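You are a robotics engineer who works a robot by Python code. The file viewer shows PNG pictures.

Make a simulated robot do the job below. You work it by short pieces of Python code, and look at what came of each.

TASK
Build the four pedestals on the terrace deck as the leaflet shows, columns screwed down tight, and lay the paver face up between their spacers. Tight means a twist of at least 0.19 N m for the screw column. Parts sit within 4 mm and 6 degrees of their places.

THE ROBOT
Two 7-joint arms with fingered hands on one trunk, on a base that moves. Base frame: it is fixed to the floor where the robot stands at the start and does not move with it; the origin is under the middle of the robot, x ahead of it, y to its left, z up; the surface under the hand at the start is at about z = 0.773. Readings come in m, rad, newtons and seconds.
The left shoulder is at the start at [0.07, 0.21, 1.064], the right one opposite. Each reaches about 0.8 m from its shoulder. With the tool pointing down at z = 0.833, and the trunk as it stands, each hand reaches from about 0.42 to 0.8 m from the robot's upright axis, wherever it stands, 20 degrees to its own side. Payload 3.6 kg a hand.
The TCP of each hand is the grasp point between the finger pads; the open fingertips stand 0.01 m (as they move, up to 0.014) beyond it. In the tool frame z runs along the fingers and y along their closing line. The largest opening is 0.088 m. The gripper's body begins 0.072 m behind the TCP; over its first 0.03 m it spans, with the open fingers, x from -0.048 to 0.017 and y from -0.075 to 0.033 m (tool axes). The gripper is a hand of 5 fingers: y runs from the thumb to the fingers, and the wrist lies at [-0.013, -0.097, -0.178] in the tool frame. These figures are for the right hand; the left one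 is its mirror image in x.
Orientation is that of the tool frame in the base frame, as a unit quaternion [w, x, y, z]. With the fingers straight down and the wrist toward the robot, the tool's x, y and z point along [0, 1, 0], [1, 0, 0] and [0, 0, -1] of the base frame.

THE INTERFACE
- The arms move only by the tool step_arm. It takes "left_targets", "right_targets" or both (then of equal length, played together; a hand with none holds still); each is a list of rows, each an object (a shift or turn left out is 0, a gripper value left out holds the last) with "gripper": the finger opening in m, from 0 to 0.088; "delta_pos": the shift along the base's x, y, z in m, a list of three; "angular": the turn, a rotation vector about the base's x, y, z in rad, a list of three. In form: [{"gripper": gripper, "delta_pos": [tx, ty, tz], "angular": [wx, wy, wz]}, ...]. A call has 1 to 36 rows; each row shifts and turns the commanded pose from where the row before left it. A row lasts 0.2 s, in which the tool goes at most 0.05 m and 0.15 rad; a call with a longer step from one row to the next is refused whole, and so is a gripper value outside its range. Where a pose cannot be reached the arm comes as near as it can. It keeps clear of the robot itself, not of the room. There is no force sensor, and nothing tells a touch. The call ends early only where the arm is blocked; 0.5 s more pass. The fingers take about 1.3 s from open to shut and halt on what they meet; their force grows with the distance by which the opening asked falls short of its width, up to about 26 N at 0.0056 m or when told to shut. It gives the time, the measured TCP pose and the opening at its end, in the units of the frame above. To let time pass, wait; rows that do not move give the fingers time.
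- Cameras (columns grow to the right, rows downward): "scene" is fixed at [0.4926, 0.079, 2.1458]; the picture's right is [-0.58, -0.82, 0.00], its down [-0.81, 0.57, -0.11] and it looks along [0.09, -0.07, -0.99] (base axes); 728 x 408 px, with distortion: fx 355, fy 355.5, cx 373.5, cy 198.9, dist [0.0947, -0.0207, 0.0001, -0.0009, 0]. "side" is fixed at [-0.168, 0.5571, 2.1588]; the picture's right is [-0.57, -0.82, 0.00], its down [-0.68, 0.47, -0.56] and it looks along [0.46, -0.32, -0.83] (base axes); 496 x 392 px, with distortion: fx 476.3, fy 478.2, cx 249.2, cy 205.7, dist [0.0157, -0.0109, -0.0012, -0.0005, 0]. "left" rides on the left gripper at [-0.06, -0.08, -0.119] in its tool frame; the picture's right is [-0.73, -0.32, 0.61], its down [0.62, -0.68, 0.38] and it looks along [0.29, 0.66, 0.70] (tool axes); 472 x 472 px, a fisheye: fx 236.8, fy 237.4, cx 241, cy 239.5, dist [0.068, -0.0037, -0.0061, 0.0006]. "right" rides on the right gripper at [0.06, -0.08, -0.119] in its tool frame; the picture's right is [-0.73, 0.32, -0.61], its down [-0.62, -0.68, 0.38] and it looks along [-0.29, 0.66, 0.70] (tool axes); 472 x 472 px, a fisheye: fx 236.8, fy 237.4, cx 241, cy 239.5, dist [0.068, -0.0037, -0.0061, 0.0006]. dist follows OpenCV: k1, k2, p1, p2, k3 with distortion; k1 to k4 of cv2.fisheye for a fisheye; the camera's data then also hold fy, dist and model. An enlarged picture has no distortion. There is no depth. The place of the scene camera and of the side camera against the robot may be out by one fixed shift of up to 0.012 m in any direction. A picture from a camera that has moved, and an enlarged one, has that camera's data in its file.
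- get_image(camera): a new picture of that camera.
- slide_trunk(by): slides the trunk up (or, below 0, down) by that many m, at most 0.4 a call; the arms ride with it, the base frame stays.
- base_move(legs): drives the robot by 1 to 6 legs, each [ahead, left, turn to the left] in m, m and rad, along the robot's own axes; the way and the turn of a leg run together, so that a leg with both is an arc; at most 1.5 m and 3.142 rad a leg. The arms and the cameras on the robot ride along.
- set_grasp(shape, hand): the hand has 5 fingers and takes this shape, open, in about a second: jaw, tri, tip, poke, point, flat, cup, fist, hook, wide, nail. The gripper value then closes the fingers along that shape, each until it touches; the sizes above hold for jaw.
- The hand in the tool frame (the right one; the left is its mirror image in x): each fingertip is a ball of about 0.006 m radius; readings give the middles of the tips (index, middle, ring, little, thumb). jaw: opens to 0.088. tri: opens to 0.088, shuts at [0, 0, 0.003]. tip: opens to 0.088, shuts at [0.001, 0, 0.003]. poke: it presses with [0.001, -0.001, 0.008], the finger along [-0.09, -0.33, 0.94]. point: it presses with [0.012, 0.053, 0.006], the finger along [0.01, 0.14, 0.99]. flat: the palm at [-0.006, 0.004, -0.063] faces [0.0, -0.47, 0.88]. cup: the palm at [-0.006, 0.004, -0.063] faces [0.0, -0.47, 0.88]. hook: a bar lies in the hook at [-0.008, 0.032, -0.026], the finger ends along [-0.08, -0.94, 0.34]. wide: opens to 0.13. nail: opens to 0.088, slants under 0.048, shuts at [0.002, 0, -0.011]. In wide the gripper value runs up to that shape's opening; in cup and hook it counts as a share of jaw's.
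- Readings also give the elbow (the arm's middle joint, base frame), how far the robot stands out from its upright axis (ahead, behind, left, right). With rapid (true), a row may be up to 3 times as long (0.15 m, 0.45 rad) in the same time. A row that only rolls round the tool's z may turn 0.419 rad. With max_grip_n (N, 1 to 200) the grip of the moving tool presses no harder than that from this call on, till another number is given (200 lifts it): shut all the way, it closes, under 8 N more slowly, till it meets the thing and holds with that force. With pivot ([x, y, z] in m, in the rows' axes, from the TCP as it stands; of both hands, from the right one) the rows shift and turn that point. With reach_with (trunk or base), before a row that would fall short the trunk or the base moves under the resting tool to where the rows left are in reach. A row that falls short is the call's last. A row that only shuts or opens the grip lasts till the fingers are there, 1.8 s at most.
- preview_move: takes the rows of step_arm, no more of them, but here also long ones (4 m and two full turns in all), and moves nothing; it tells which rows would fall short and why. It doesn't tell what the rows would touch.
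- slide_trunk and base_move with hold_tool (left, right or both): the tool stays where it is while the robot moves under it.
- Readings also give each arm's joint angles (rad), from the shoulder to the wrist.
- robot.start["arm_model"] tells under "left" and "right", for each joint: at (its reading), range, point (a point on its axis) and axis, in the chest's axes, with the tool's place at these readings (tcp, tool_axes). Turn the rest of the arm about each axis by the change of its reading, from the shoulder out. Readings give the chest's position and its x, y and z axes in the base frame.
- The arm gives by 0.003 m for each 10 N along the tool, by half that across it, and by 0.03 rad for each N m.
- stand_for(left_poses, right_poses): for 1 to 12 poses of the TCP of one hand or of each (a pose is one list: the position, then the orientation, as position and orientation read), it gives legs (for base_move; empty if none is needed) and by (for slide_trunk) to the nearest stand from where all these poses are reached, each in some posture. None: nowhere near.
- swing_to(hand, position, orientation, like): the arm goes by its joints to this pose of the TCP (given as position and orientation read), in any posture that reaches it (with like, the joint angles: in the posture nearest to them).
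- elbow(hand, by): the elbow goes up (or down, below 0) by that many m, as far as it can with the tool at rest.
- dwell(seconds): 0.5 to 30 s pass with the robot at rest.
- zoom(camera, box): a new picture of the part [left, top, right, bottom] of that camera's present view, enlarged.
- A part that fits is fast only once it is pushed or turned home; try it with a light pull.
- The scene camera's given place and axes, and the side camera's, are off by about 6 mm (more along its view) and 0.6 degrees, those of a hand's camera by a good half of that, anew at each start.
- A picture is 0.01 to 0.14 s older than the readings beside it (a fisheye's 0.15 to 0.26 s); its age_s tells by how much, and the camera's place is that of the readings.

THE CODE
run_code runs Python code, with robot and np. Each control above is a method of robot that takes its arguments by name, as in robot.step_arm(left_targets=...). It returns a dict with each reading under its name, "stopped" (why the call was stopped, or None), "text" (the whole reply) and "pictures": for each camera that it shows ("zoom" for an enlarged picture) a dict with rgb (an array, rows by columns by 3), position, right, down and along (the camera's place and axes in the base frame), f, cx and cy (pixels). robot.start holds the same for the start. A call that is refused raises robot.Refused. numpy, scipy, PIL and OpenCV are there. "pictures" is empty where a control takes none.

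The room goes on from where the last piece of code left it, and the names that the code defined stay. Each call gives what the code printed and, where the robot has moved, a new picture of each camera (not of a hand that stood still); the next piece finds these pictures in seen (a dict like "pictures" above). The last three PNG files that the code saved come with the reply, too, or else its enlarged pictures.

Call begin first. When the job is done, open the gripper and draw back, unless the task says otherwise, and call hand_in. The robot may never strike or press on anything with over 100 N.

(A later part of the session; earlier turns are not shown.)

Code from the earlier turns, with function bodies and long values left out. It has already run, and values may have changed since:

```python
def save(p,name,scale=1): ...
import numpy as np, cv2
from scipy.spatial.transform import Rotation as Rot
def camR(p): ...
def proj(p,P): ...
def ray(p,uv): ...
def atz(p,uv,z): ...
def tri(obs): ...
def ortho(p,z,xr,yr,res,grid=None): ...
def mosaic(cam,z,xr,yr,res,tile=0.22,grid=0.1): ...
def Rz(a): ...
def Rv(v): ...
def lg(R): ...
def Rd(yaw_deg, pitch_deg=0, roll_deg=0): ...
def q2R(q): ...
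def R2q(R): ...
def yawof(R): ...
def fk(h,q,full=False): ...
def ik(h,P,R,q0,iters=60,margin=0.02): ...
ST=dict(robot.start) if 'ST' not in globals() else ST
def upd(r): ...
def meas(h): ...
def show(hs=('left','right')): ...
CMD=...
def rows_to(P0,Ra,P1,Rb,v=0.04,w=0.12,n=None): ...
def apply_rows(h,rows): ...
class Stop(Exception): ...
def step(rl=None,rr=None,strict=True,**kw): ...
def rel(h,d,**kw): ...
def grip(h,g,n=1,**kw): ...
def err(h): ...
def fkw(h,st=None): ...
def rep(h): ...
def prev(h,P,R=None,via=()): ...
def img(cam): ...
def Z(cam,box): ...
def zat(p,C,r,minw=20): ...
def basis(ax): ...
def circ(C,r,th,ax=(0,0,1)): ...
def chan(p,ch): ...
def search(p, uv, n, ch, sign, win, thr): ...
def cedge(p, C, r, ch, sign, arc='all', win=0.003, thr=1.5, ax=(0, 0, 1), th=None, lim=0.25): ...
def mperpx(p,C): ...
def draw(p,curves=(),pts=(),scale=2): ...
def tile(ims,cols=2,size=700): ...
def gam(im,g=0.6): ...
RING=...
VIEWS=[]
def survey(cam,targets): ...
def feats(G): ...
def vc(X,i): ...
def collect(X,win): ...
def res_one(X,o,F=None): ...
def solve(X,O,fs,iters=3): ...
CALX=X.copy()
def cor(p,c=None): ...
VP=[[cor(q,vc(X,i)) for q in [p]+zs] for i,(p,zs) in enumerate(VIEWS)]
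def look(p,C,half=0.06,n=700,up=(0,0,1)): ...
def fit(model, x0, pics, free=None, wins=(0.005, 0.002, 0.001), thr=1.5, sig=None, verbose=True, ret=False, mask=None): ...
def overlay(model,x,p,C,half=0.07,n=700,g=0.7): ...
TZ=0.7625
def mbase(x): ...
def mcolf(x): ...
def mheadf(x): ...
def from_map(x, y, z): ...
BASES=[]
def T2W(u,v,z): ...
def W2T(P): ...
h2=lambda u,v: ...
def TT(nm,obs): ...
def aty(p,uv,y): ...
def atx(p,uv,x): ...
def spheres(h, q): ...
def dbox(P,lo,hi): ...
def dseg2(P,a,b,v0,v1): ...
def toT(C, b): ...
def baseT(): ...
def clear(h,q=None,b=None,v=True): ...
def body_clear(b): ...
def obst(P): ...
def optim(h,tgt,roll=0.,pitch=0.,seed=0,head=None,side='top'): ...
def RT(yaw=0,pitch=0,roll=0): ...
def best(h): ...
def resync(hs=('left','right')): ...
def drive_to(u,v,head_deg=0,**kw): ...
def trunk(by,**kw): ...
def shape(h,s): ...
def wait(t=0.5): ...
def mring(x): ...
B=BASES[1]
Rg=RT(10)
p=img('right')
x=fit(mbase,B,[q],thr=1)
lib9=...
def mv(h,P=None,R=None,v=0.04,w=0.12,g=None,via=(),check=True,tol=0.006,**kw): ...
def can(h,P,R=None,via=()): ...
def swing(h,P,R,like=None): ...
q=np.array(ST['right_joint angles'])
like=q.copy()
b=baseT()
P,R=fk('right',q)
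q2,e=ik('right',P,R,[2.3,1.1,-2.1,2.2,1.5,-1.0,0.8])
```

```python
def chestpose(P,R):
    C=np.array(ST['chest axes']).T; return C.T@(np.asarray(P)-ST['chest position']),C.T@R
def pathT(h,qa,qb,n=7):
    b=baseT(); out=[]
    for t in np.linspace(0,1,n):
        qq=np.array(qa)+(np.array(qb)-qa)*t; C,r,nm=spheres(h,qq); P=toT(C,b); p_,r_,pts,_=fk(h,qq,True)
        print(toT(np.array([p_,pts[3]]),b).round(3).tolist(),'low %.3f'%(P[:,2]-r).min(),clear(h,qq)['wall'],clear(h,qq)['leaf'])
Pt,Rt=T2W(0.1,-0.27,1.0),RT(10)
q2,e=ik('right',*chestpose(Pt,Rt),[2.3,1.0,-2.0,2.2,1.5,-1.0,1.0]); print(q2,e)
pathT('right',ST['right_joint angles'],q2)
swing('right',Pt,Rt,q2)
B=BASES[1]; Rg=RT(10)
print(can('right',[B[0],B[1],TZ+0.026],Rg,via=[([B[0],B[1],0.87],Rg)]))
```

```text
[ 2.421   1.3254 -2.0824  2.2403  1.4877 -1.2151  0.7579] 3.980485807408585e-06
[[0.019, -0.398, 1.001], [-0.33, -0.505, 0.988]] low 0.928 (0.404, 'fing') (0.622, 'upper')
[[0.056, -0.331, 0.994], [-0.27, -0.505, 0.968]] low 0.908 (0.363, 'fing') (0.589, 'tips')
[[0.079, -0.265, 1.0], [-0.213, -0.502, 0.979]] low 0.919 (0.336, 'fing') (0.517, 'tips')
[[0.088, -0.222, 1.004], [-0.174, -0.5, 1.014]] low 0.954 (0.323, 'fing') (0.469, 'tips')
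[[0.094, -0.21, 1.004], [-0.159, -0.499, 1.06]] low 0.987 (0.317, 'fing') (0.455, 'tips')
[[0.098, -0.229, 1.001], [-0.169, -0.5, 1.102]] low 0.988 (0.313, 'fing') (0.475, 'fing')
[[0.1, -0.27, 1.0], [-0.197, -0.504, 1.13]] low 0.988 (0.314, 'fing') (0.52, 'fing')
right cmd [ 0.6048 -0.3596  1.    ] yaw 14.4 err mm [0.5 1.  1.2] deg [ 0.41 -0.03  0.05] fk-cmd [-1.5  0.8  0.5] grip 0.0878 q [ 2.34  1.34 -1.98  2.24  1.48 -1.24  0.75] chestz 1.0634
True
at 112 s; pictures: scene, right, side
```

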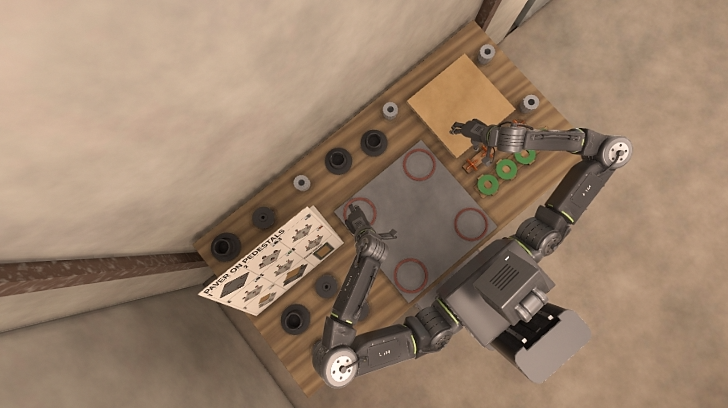

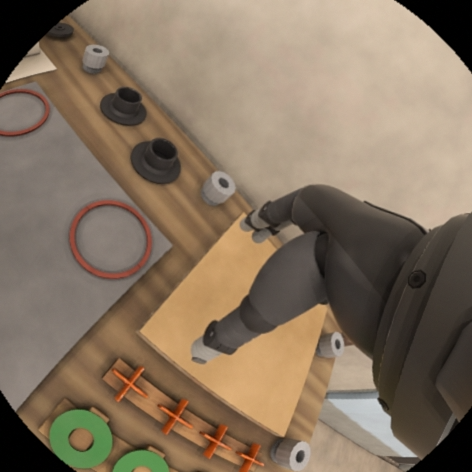

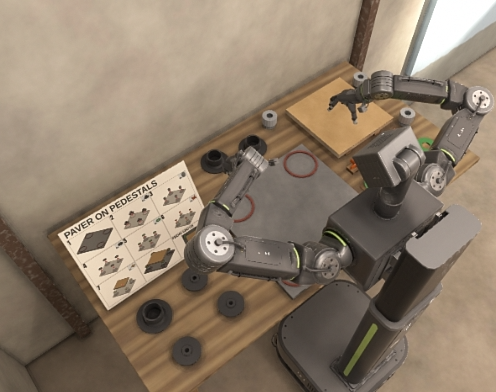

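```python
MOUNT={}
for h in ['left','right']:
    T_=[];R_=[]
    for i,(p,_) in enumerate(VIEWS):
        if p['cam']!=h: continue
        q=VP[i][0]; st=p['st']
        for (P,R) in [(np.array(st[h+'_position']),q2R(st[h+'_orientation'])),fkw(h,st)]:
            T_.append(R.T@(q['position']-P)); R_.append(camR(q)@R)
    MOUNT[h]=(np.mean(T_,0),Rot.from_matrix(np.array(R_)).mean().as_matrix())
print(MOUNT)
lib10=r'''
def onc(p,pose=None):
    # picture placed by the commanded tool pose and the fixed mount
    h=p['cam']; P,R=p['cmd'][h] if pose is None else pose; q=dict(p); q['position']=P+R@MOUNT[h][0]
    q['right'],q['down'],q['along']=MOUNT[h][1]@R.T; return q
def hz(h,C,r):
    p=onc(img(h)); return p,onc(zat(p,C,r))
def intool(h,P): return CMD[h][1].T@(np.asarray(P)[:3]-CMD[h][0])
def tips(h):
    P,R=CMD[h]; return P+np.array(ST[h+'_fingertips'])@R.T
'''
open('lib10.py','w').write(lib10); exec(lib10)
mv('right',[B[0],B[1],0.835],Rg,via=[([B[0]-0.03,B[1]-0.02,0.9],Rg)]); wait(); rep('right')
p,q=hz('right',B+[0,0,0.02],0.07); x=fit(mbase,B,[q],thr=1); print((x-B)*1000)
o1=overlay(mbase,x,q,B+[0,0,0.02])
mv('right',x+[0,0,0.026],v=0.015); wait(); rep('right')
p,q=hz('right',B+[0,0,0.02],0.07); x2=fit(mbase,x,[q],thr=1); print(intool('right',x2))
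save(tile([o1,overlay(mbase,x2,q,B+[0,0,0.02])]),'a.png')
```

```text
{'left': (array([-0.0597, -0.0789, -0.1162]), array([[-0.7248, -0.3228,  0.6086],
       [ 0.6261, -0.6773,  0.3864],
       [ 0.2874,  0.6611,  0.693 ]])), 'right': (array([ 0.0585, -0.0815, -0.1204]), array([[-0.7269,  0.3184, -0.6084],
       [-0.6205, -0.6841,  0.3833],
       [-0.2941,  0.6562,  0.6949]]))}
right cmd [ 0.8267 -0.1456  0.835 ] yaw 14.4 err mm [ 1.1 -1.8  0.3] deg [-0.16 -0.02  0.12] fk-cmd [0.3 0.4 0.5] grip 0.0878 q [ 1.73  0.31 -2.03  1.19  1.35 -0.78  0.9 ] chestz 1.061
fit [ 0.8269 -0.1452  0.7623] n 135 inl 130 med mm 0.05
[ 0.2013  0.4279 -0.1523]
right cmd [ 0.8269 -0.1452  0.7883] yaw 14.4 err mm [-0.2  0.5  0.1] deg [-0.16 -0.02 -0.04] fk-cmd [-1.6 -0.  -0.1] grip 0.0878 q [ 1.63  0.29 -2.05  1.14  1.26 -0.71  0.96] chestz 1.0673
fit [ 0.829  -0.146   0.7618] n 111 inl 108 med mm 0.07
[-0.0013  0.0018  0.0265]
at 117 s; pictures: scene, right, side, a.png
```

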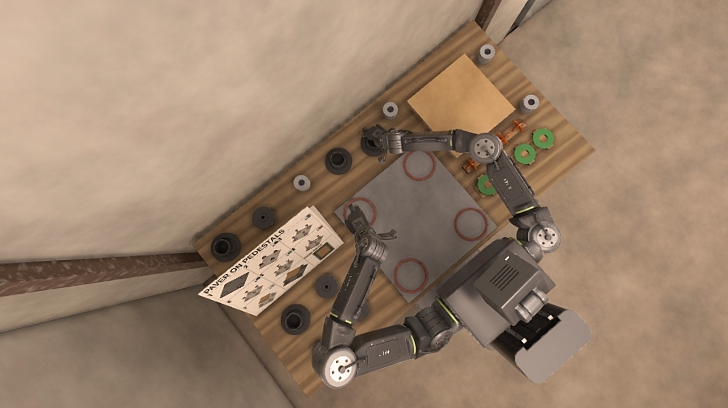

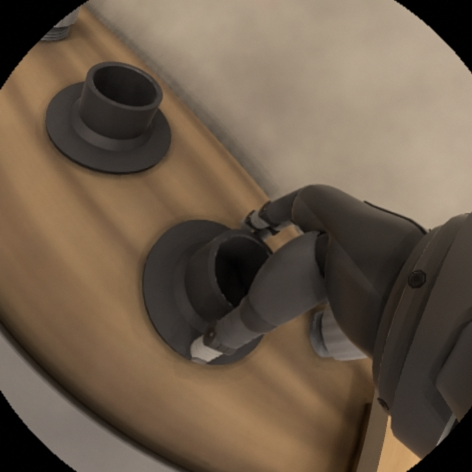

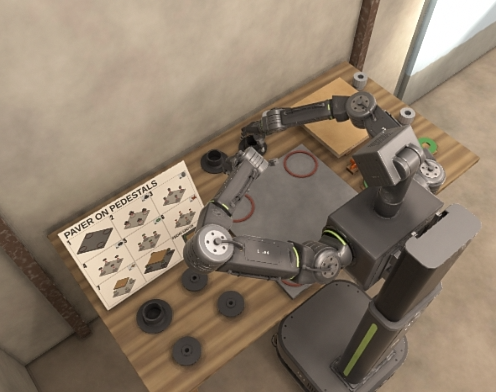

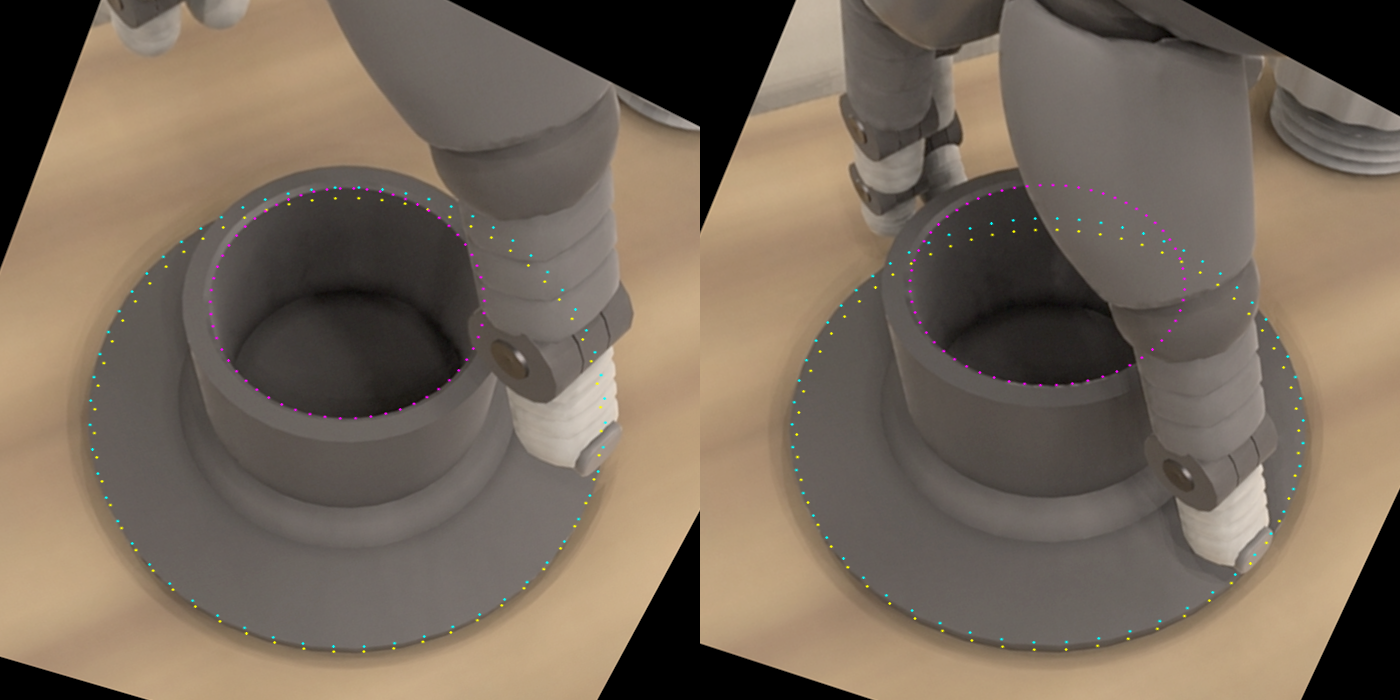

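```python
def axv(a,b): return np.array([a,b,np.sqrt(max(1e-9,1-a*a-b*b))])
def mbase5(x,ch='rb'):
    C=np.array(x[:3]); ax=axv(x[3]*10,x[4]*10)
    return [(C+ax*0.004,0.0547,ch,1,'far',ax),(C,0.0547,ch,1,'near',ax),(C+ax*0.04,0.025,'log',1,'all',ax)]
mv('right',np.r_[x2[:2],CMD['right'][0][2]])
grip('right',0.0,3,max_grip_n=15); rep('right'); print(ST['right_fingertips'])
p,q=hz('right',x2+[0,0,0.02],0.07); x3=fit(mbase5,np.r_[x2,0,0],[q],thr=1); print(intool('right',x3),np.degrees(x3[3:]*10))
rel('right',[0,0,0.05],v=0.015); wait(); rep('right')
x4=x3+[0,0,0.05,0,0]
p,q2=hz('right',x4[:3]+[0,0,0.02],0.07); x4=fit(mbase5,x4,[q2],thr=1); print(intool('right',x4),np.degrees(x4[3:]*10))
save(tile([overlay(mbase5,x3,q,x3[:3]+[0,0,0.02]),overlay(mbase5,x4,q2,x4[:3]+[0,0,0.02])]),'a.png')
```

```text
right cmd [ 0.829  -0.146   0.7883] yaw 14.4 err mm [-0.   0.6 -0.4] deg [-0.14 -0.18  0.12] fk-cmd [-0.8  0.2  1.2] grip 0.0562 q [ 1.62  0.28 -2.05  1.13  1.27 -0.7   0.94] chestz 1.0673
[[0.0083, 0.0255, 0.003], [-0.0072, 0.0242, 0.003], [-0.0208, -0.0065, -0.0512], [-0.03, -0.0067, -0.0558], [0.0003, -0.041, 0.0033]]
fit [ 0.8232 -0.1473  0.7614  0.      0.0003] n 106 inl 104 med mm 0.05
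[ 0.0002 -0.0059  0.0269] [0.026  0.1711]
right cmd [ 0.829  -0.146   0.8383] yaw 14.4 err mm [ 0.1 -0.8 -1.2] deg [-0.23 -0.11 -0.04] fk-cmd [-0.8  0.2 -0.5] grip 0.0552 q [ 1.7   0.32 -1.99  1.18  1.32 -0.79  0.89] chestz 1.0673
fit [ 0.8224 -0.1466  0.8108  0.0021 -0.0011] n 114 inl 111 med mm 0.09
[ 0.0011 -0.0065  0.0275] [ 1.2134 -0.621 ]
at 122 s; pictures: scene, right, side, a.png
```

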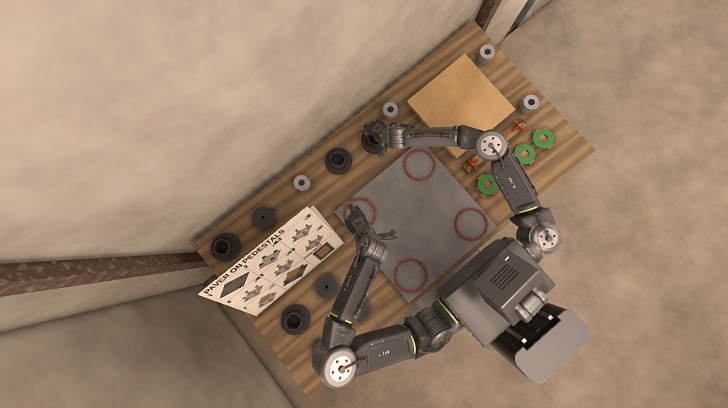

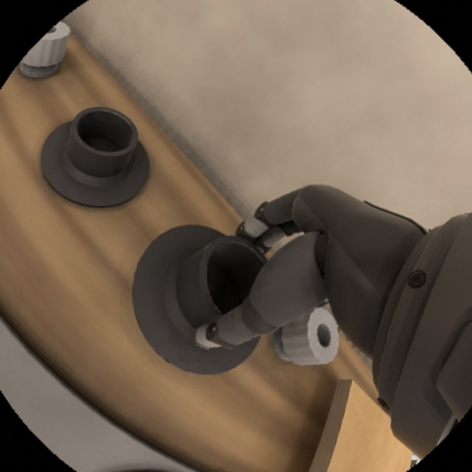

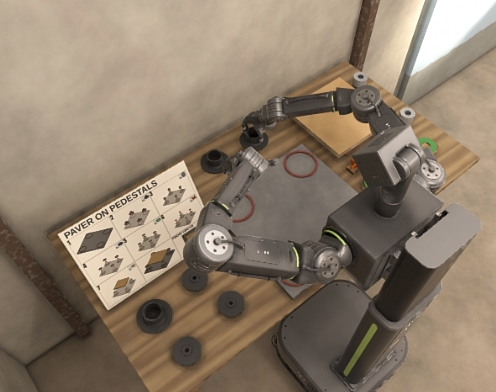

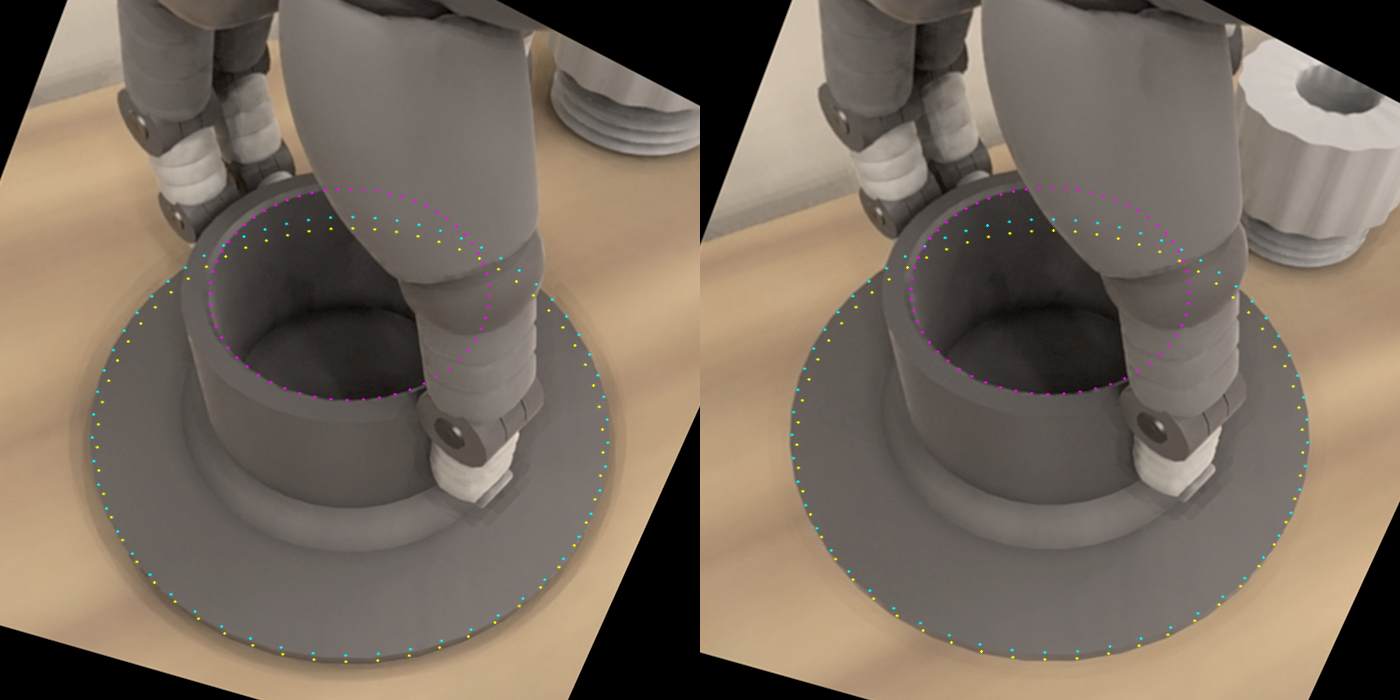

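```python
lib11=r'''
HELD={}
def hold(h,x):
    HELD[h]=(intool(h,x[:3]),CMD[h][1].T@axv(x[3]*10,x[4]*10))
def held(h):
    P,R=CMD[h]; a=R@HELD[h][1]; return np.r_[P+R@HELD[h][0],a[:2]/10]
def pose_for(h,C,R=None,level=True):
    R=CMD[h][1] if R is None else R
    if level:
        a=R@HELD[h][1]; R=Rv(np.cross(a,[0,0,1]))@R
    return np.asarray(C,float)-R@HELD[h][0],R
'''
open('lib11.py','w').write(lib11); exec(lib11)
hold('right',x4)
mbaseL=lambda x:mbase5(x,'log')
def both_base(h,ring,others=()):
    x=held(h); p,q=hz(h,x[:3]+[0,0,0.01],0.08)
    x=fit(mbaseL,x,[q],thr=1,wins=(0.002,0.001)); hold(h,x)
    r=fit(mring,ring,[q],thr=4,wins=(0.003,0.001),sig=[0.003,0.003,0.001])
    print('base-ring mm',((x[:3]-r)*1000).round(2),'tilt',np.degrees(x[3:]*10).round(2),'ring-map',((r-ring)*1000).round(2))
    return x,r,overlay(lambda _:mbaseL(x)+mring(r),None,q,x[:3]+[0,0,0.01],0.08)
Rr=RING['FR']
mv('right',*pose_for('right',Rr+[0,0,0.018]),via=[pose_for('right',Rr+[0,0,0.04])],v=0.03); wait(); rep('right')
x,r,o=both_base('right',Rr); save(o,'a.png')
```

```text
right cmd [ 0.6539 -0.2373  0.8257] yaw 14.4 err mm [ 1.2 -2.3 -1. ] deg [-0.11 -0.1  -0.04] fk-cmd [ 0.8 -0.9 -1.1] grip 0.054 q [ 1.9   0.83 -2.17  2.14  0.83 -0.95  1.44] chestz 1.062
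fit [ 0.6464 -0.2383  0.7988  0.0011  0.0003] n 85 inl 83 med mm 0.04
fit [ 0.6485 -0.2369  0.781 ] n 69 inl 69 med mm 0.05
base-ring mm [-2.04 -1.44 17.78] tilt [0.62 0.2 ] ring-map [0.53 1.29 0.92]
at 125 s; pictures: scene, right, side, a.png
```

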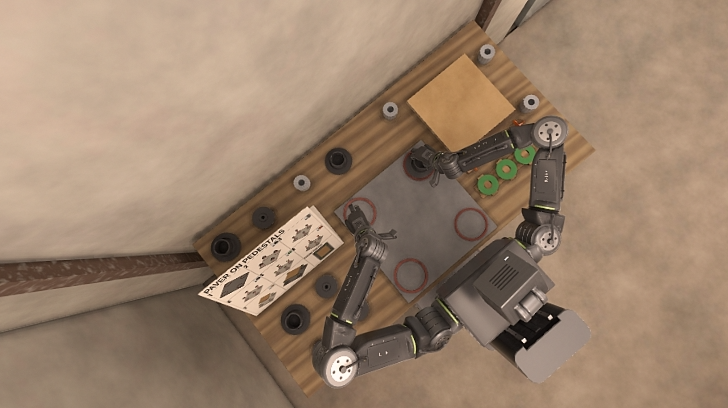

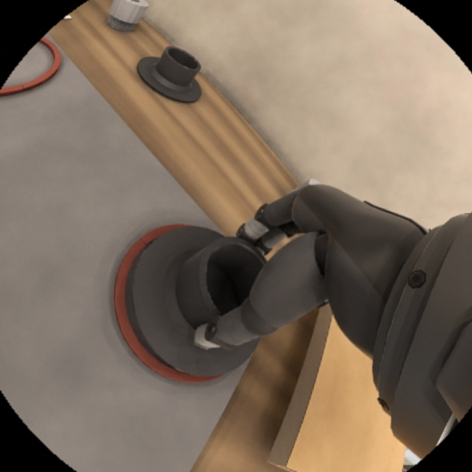

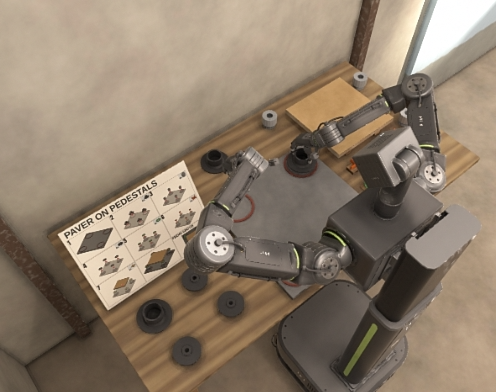

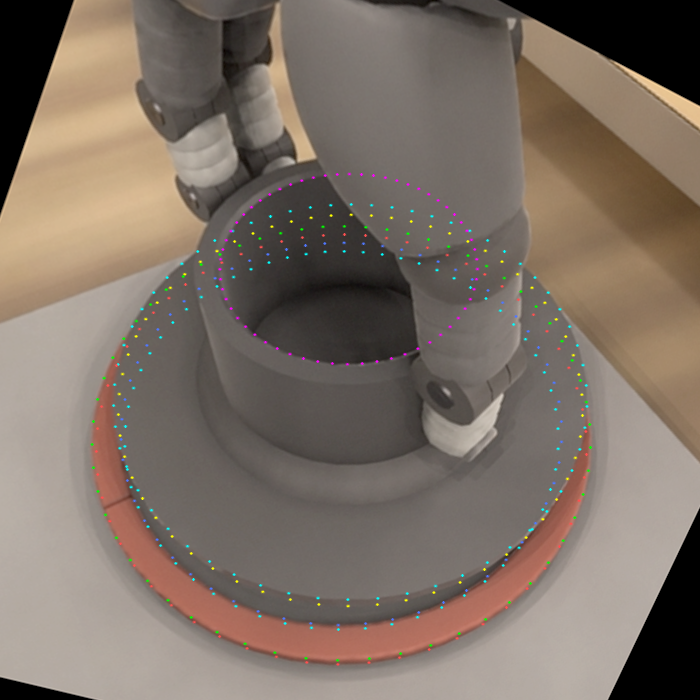

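```python
print(ST['right_fingertips'],HELD['right'])
mv('right',*pose_for('right',r+[0,0,0.007]),v=0.008); wait(); rep('right'); print(ST['right_fingertips'])
x,r,o=both_base('right',r); print(HELD['right'])
ps_=img('scene'); qs=zat(ps_,Rr,0.08)
save(tile([o,look(qs,Rr,0.08)]),'a.png')
```

```text
[[0.0065, 0.0233, 0.0036], [-0.0078, 0.0238, 0.0033], [-0.0212, -0.0042, -0.0556], [-0.0309, -0.0034, -0.0598], [0.0011, -0.0416, 0.0031]] (array([ 0.0013, -0.008 ,  0.0267]), array([-0.0151,  0.0292, -0.9995]))
right cmd [ 0.6557 -0.236   0.815 ] yaw 14.4 err mm [-0.4 -2.  -0.9] deg [ 0.15  0.17 -0.03] fk-cmd [ 0.6  1.  -0.9] grip 0.0538 q [ 1.86  0.82 -2.17  2.13  0.79 -0.94  1.47] chestz 1.062
[[0.0065, 0.0233, 0.0036], [-0.0071, 0.024, 0.0034], [-0.0212, -0.0042, -0.0556], [-0.0309, -0.0034, -0.0598], [-0.0004, -0.0418, 0.0023]]
fit [ 0.6459 -0.2364  0.7901  0.0024 -0.0006] n 80 inl 73 med mm 0.12
fit [ 0.6485 -0.2381  0.7806] n 88 inl 88 med mm 0.05
base-ring mm [-2.59  1.61  9.48] tilt [ 1.39 -0.34] ring-map [ 0.01 -1.15 -0.45]
(array([ 0.0023, -0.0103,  0.0246]), array([-0.027 ,  0.0511, -0.9983]))
at 127 s; pictures: scene, right, side, a.png
```

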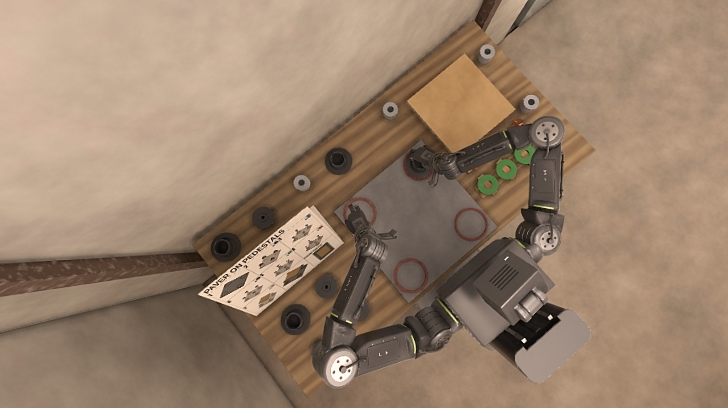

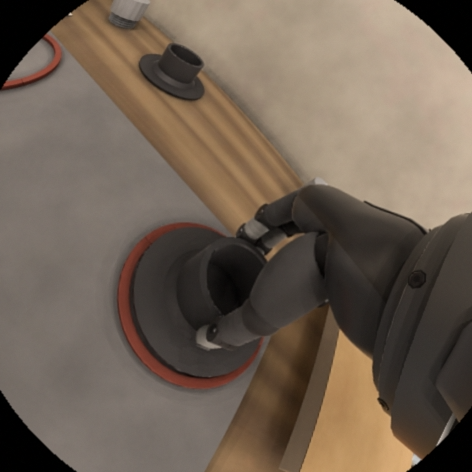

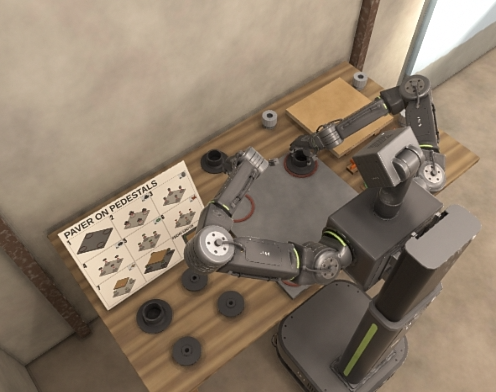

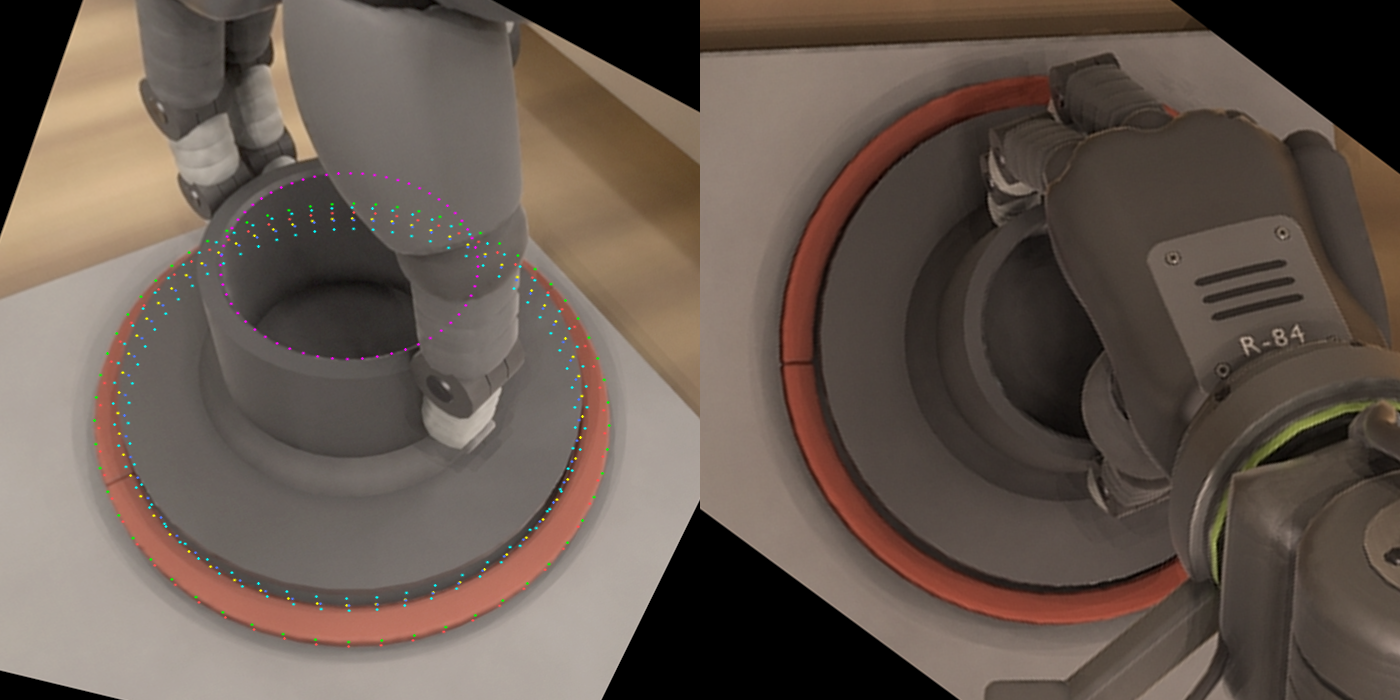

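```python
def mbfull(x):
    C=np.array(x[:3]); ax=axv(x[3]*10,x[4]*10); Rf,tf,H,ri,ro,rf1,zf1,rf2=x[5:13]
    return [(C+ax*tf,Rf,'rb',1,'far',ax),(C,Rf,'rb',1,'near',ax),(C+ax*H,ri,'log',1,'near',ax),(C+ax*H,ro,'log',-1,'near',ax),(C+ax*zf1,ro,'log',1,'near',ax),(C+ax*tf,rf2,'log',-1,'near',ax),(C+ax*tf,Rf,'log',-1,'near',ax),(C+ax*H,ri,'log',1,'far',ax)]
xx,O_,rs=fit(mbfull,np.r_[x4,0.0547,0.004,0.04,0.025,0.03,0.03,0.009,0.036],[q2],free=[0,1,2,3,4,6,7,8,9,11,12],wins=(0.0015,0.001,0.0006),thr=0.4,ret=True)
print([(o[1],len(r_),round(float(np.median(np.abs(r_)))*1000,2)) for o,r_ in zip(O_,rs)])
save(draw({**q2,'rgb':gam(q2)},[],[o[3] for o in O_],2),'a.png')
```

```text
fit [ 0.8221 -0.1465  0.8124  0.0023 -0.0014  0.0547  0.0024  0.0389  0.0251  0.0294  0.03    0.0088  0.0352] n 197 inl 196 med mm 0.04
[(0, 34, 0.05), (1, 21, 0.08), (2, 30, 0.03), (3, 14, 0.03), (4, 25, 0.04), (5, 30, 0.04), (6, 16, 0.07), (7, 27, 0.01)]
at 127 s; pictures: a.png
```

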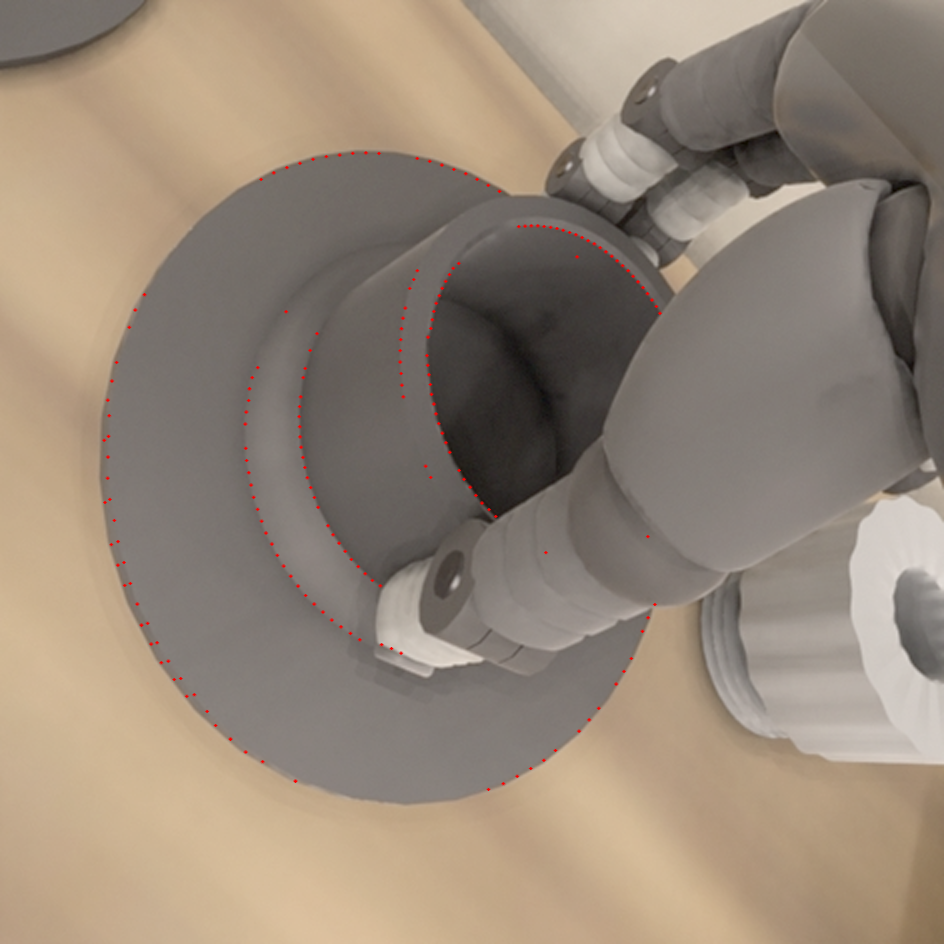

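```python
def mb(x,bg=None):
    C=np.array(x[:3]); ax=axv(x[3]*10,x[4]*10)
    F=[(C+ax*0.0405,0.0251,'log',1,'all',ax),(C+ax*0.0405,0.0294,'log',-1,'near',ax),(C+ax*0.0104,0.0294,'log',1,'near',ax),(C+ax*0.004,0.0352,'log',-1,'near',ax),(C+ax*0.004,0.0547,'log',-1,'near',ax)]
    if bg: F+=[(C+ax*0.004,0.0547,bg,1,'far',ax),(C+ax*0.0016,0.0547,bg,1,'near',ax)]
    return F
xx=fit(lambda x:mb(x,'rb'),x4,[q2],thr=0.4,wins=(0.001,0.0006)); xx2=fit(mb,x4,[q2],thr=0.4,wins=(0.001,0.0006))
def both_base(h,ring,bg=None):
    x=held(h); p,q=hz(h,x[:3]+[0,0,0.01],0.08)
    x=fit(lambda x:mb(x,bg),x,[q],thr=0.4,wins=(0.0015,0.0007)); hold(h,x)
    r=fit(mring,ring,[q],thr=4,wins=(0.003,0.001),sig=[0.003,0.003,0.001])
    print('base-ring mm',((x[:3]-r)*1000).round(2),'tilt',np.degrees(x[3:]*10).round(2),'ring-map',((r-ring)*1000).round(2),'intool',HELD[h][0])
    return x,r,overlay(lambda _:mb(x)+mring(r)[:2],None,q,x[:3]+[0,0,0.01],0.08)
HELD['right']=(np.array([0.0013,-0.008,0.0267]),np.array([-0.0151,0.0292,-0.9995]))
x,r,o=both_base('right',r); save(o,'a.png')
```

```text
fit [ 0.822  -0.1465  0.8108  0.0024 -0.0014] n 205 inl 203 med mm 0.04
fit [ 0.822  -0.1465  0.8108  0.0025 -0.0013] n 140 inl 140 med mm 0.03
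fit [ 0.6488 -0.2376  0.7872  0.0004  0.0006] n 143 inl 142 med mm 0.06
fit [ 0.6485 -0.238   0.7806] n 90 inl 90 med mm 0.05
base-ring mm [0.31 0.43 6.56] tilt [0.22 0.36] ring-map [-0.01  0.01  0.05] intool [ 0.0005 -0.0079  0.0276]
at 127 s; pictures: a.png
```

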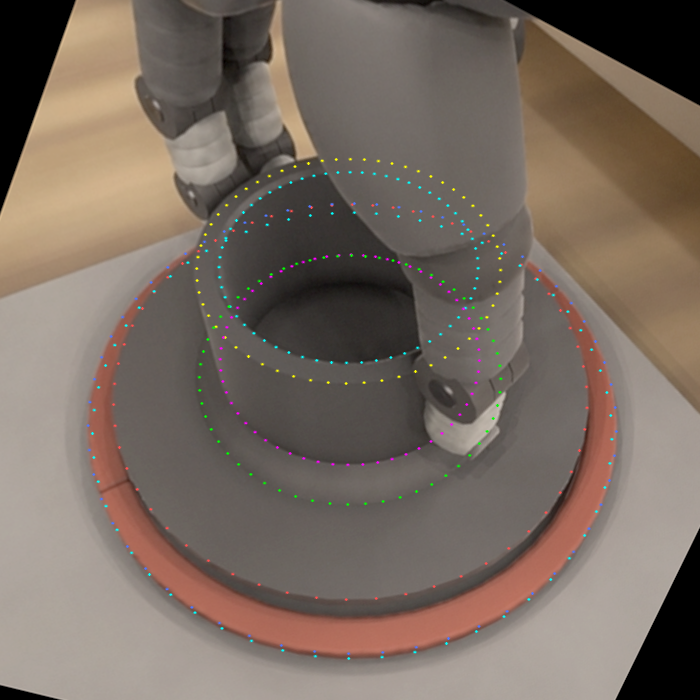

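```python
mv('right',*pose_for('right',r+[0,0,-0.002],level=False),v=0.003); wait(); rep('right'); print(ST['right_fingertips'])
x,r,o=both_base('right',r); save(o,'a.png')
```

```text
right cmd [ 0.6554 -0.2364  0.8065] yaw 14.4 err mm [ 0.1 -1.3 -0.2] deg [ 0.24  0.1  -0.03] fk-cmd [0.8 0.4 0.1] grip 0.0536 q [ 1.84  0.82 -2.17  2.12  0.76 -0.94  1.48] chestz 1.062
[[0.0065, 0.0233, 0.0036], [-0.0071, 0.024, 0.0034], [-0.0212, -0.0042, -0.0556], [-0.0309, -0.0034, -0.0598], [0.0002, -0.0423, 0.003]]
fit [ 0.6482 -0.2381  0.7792  0.0004  0.0008] n 139 inl 135 med mm 0.05
fit [ 0.6484 -0.2381  0.7796] n 86 inl 80 med mm 0.08
base-ring mm [-0.27  0.05 -0.45] tilt [0.23 0.45] ring-map [-0.03 -0.09 -1.02] intool [ 0.0006 -0.0082  0.0271]
at 128 s; pictures: scene, right, side, a.png
```

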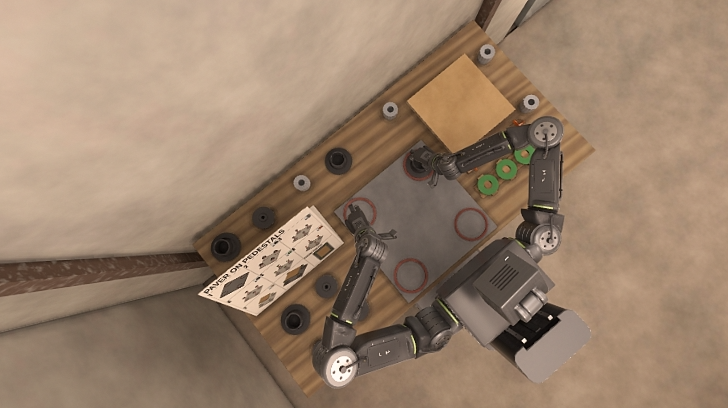

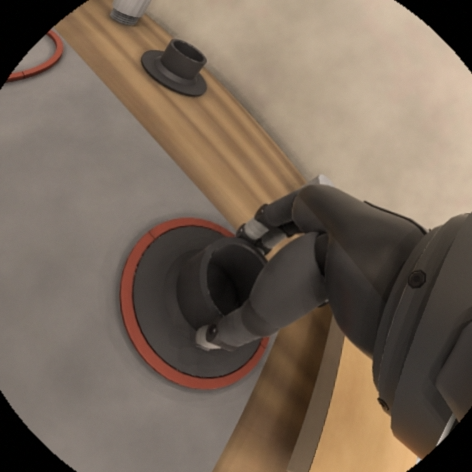

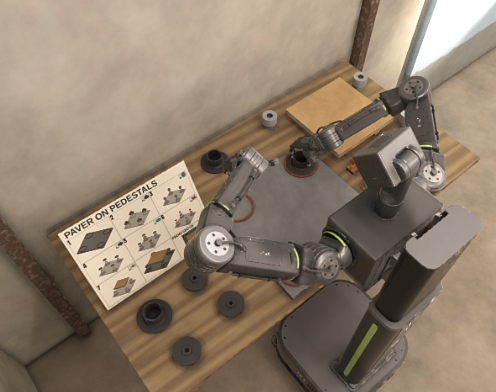

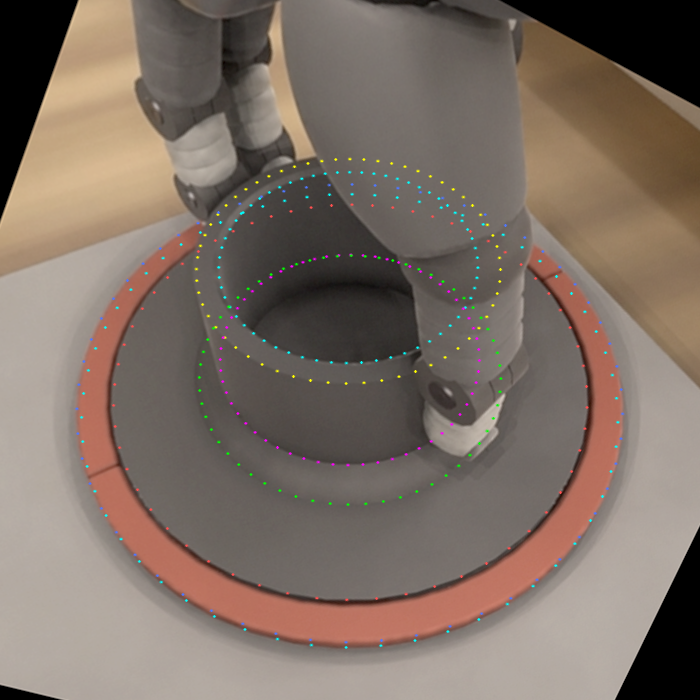

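```python
rel('right',[0,0,-0.003],v=0.002); wait(); rep('right')
x,r,o=both_base('right',r)
rel('right',[0,0,0.008],v=0.003); wait(); rep('right')
x,r,o2=both_base('right',r+[0,0,-0.002]); save(tile([o,o2]),'a.png')
```

```text
right cmd [ 0.6554 -0.2364  0.8035] yaw 14.4 err mm [ 1.6 -0.5  2.3] deg [ 0.24  0.1  -0.03] fk-cmd [1.2 1.  3.4] grip 0.053 q [ 1.84  0.82 -2.17  2.12  0.76 -0.94  1.48] chestz 1.062
fit [ 0.648  -0.2382  0.7766  0.0003  0.0007] n 147 inl 144 med mm 0.04
fit [ 0.6483 -0.2384  0.777 ] n 102 inl 91 med mm 0.08
base-ring mm [-0.31  0.16 -0.42] tilt [0.19 0.41] ring-map [-0.08 -0.23 -2.62] intool [ 0.0005 -0.0083  0.0266]
right cmd [ 0.6554 -0.2364  0.8115] yaw 14.4 err mm [ 0.5 -0.8  0.5] deg [0.14 0.17 0.06] fk-cmd [1.6 0.4 0.9] grip 0.0532 q [ 1.85  0.82 -2.17  2.13  0.78 -0.94  1.46] chestz 1.062
fit [ 0.6477 -0.2377  0.7839  0.0008  0.0002] n 138 inl 135 med mm 0.05
fit [ 0.648  -0.2377  0.7794] n 91 inl 91 med mm 0.05
base-ring mm [-0.36  0.02  4.46] tilt [0.43 0.13] ring-map [-0.32  0.64  4.42] intool [ 0.0011 -0.0086  0.0273]
at 131 s; pictures: scene, right, side, a.png
```

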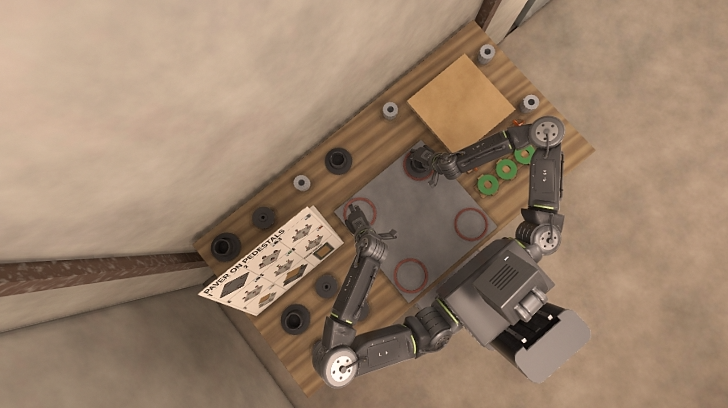

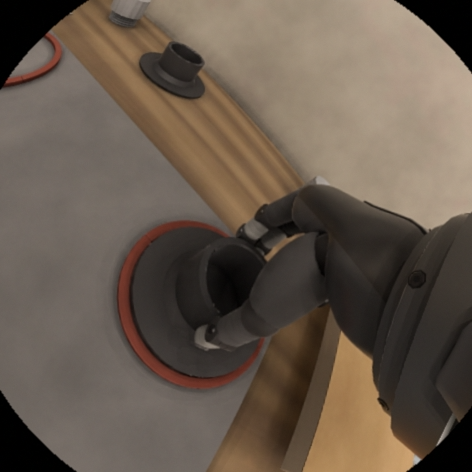

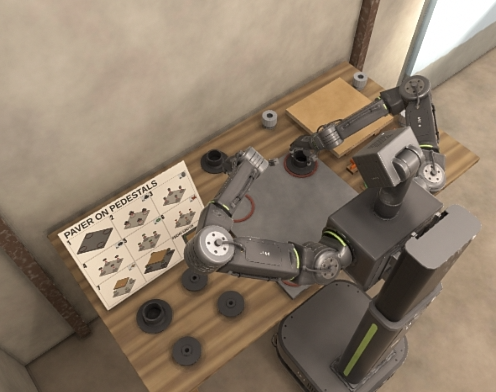

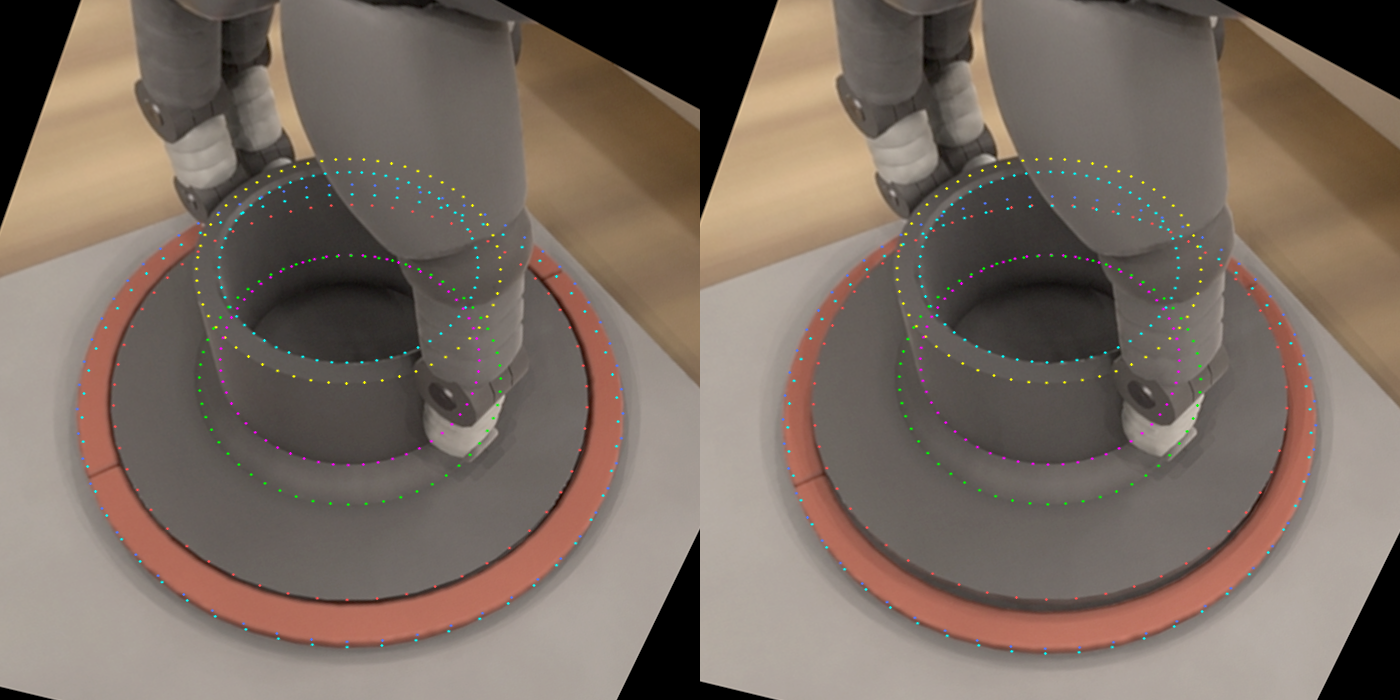

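```python
z0=CMD['right'][0][2]-0.0049
rel('right',[0,0,-0.0049-0.007],v=0.003); wait(); rep('right')
x,r,o=both_base('right',r+[0,0,-0.006])
rel('right',[0,0,0.0095],v=0.003); wait(); rep('right')
x,r,o2=both_base('right',np.r_[r[:2],0.7795]); save(tile([o,o2]),'a.png')
```

```text
right cmd [ 0.6554 -0.2364  0.7996] yaw 14.4 err mm [ 1.4 -0.   5.7] deg [ 0.17  0.01 -0.19] fk-cmd [-0.   0.2  5.5] grip 0.0529 q [ 1.83  0.82 -2.16  2.11  0.76 -0.94  1.48] chestz 1.0613
fit [ 0.6474 -0.2384  0.7735  0.0004  0.0008] n 139 inl 135 med mm 0.04
fit [ 0.6474 -0.239   0.7739] n 92 inl 86 med mm 0.08
base-ring mm [-0.04  0.61 -0.42] tilt [0.24 0.48] ring-map [-0.63 -1.25  0.49] intool [ 0.0005 -0.009   0.0258]
right cmd [ 0.6554 -0.2364  0.8091] yaw 14.4 err mm [ 1.2 -0.2 -2.7] deg [ 0.22  0.26 -0.03] fk-cmd [ 0.2 -0.4 -1. ] grip 0.0523 q [ 1.84  0.82 -2.17  2.12  0.76 -0.94  1.48] chestz 1.065
fit [ 0.6473 -0.2378  0.7818  0.0013  0.0002] n 144 inl 142 med mm 0.05
fit [ 0.6473 -0.2386  0.7808] n 94 inl 93 med mm 0.04
base-ring mm [-0.06  0.8   1.04] tilt [0.73 0.12] ring-map [-0.07  0.35  1.26] intool [ 0.0011 -0.009   0.027 ]
at 135 s; pictures: scene, right, side, a.png
```

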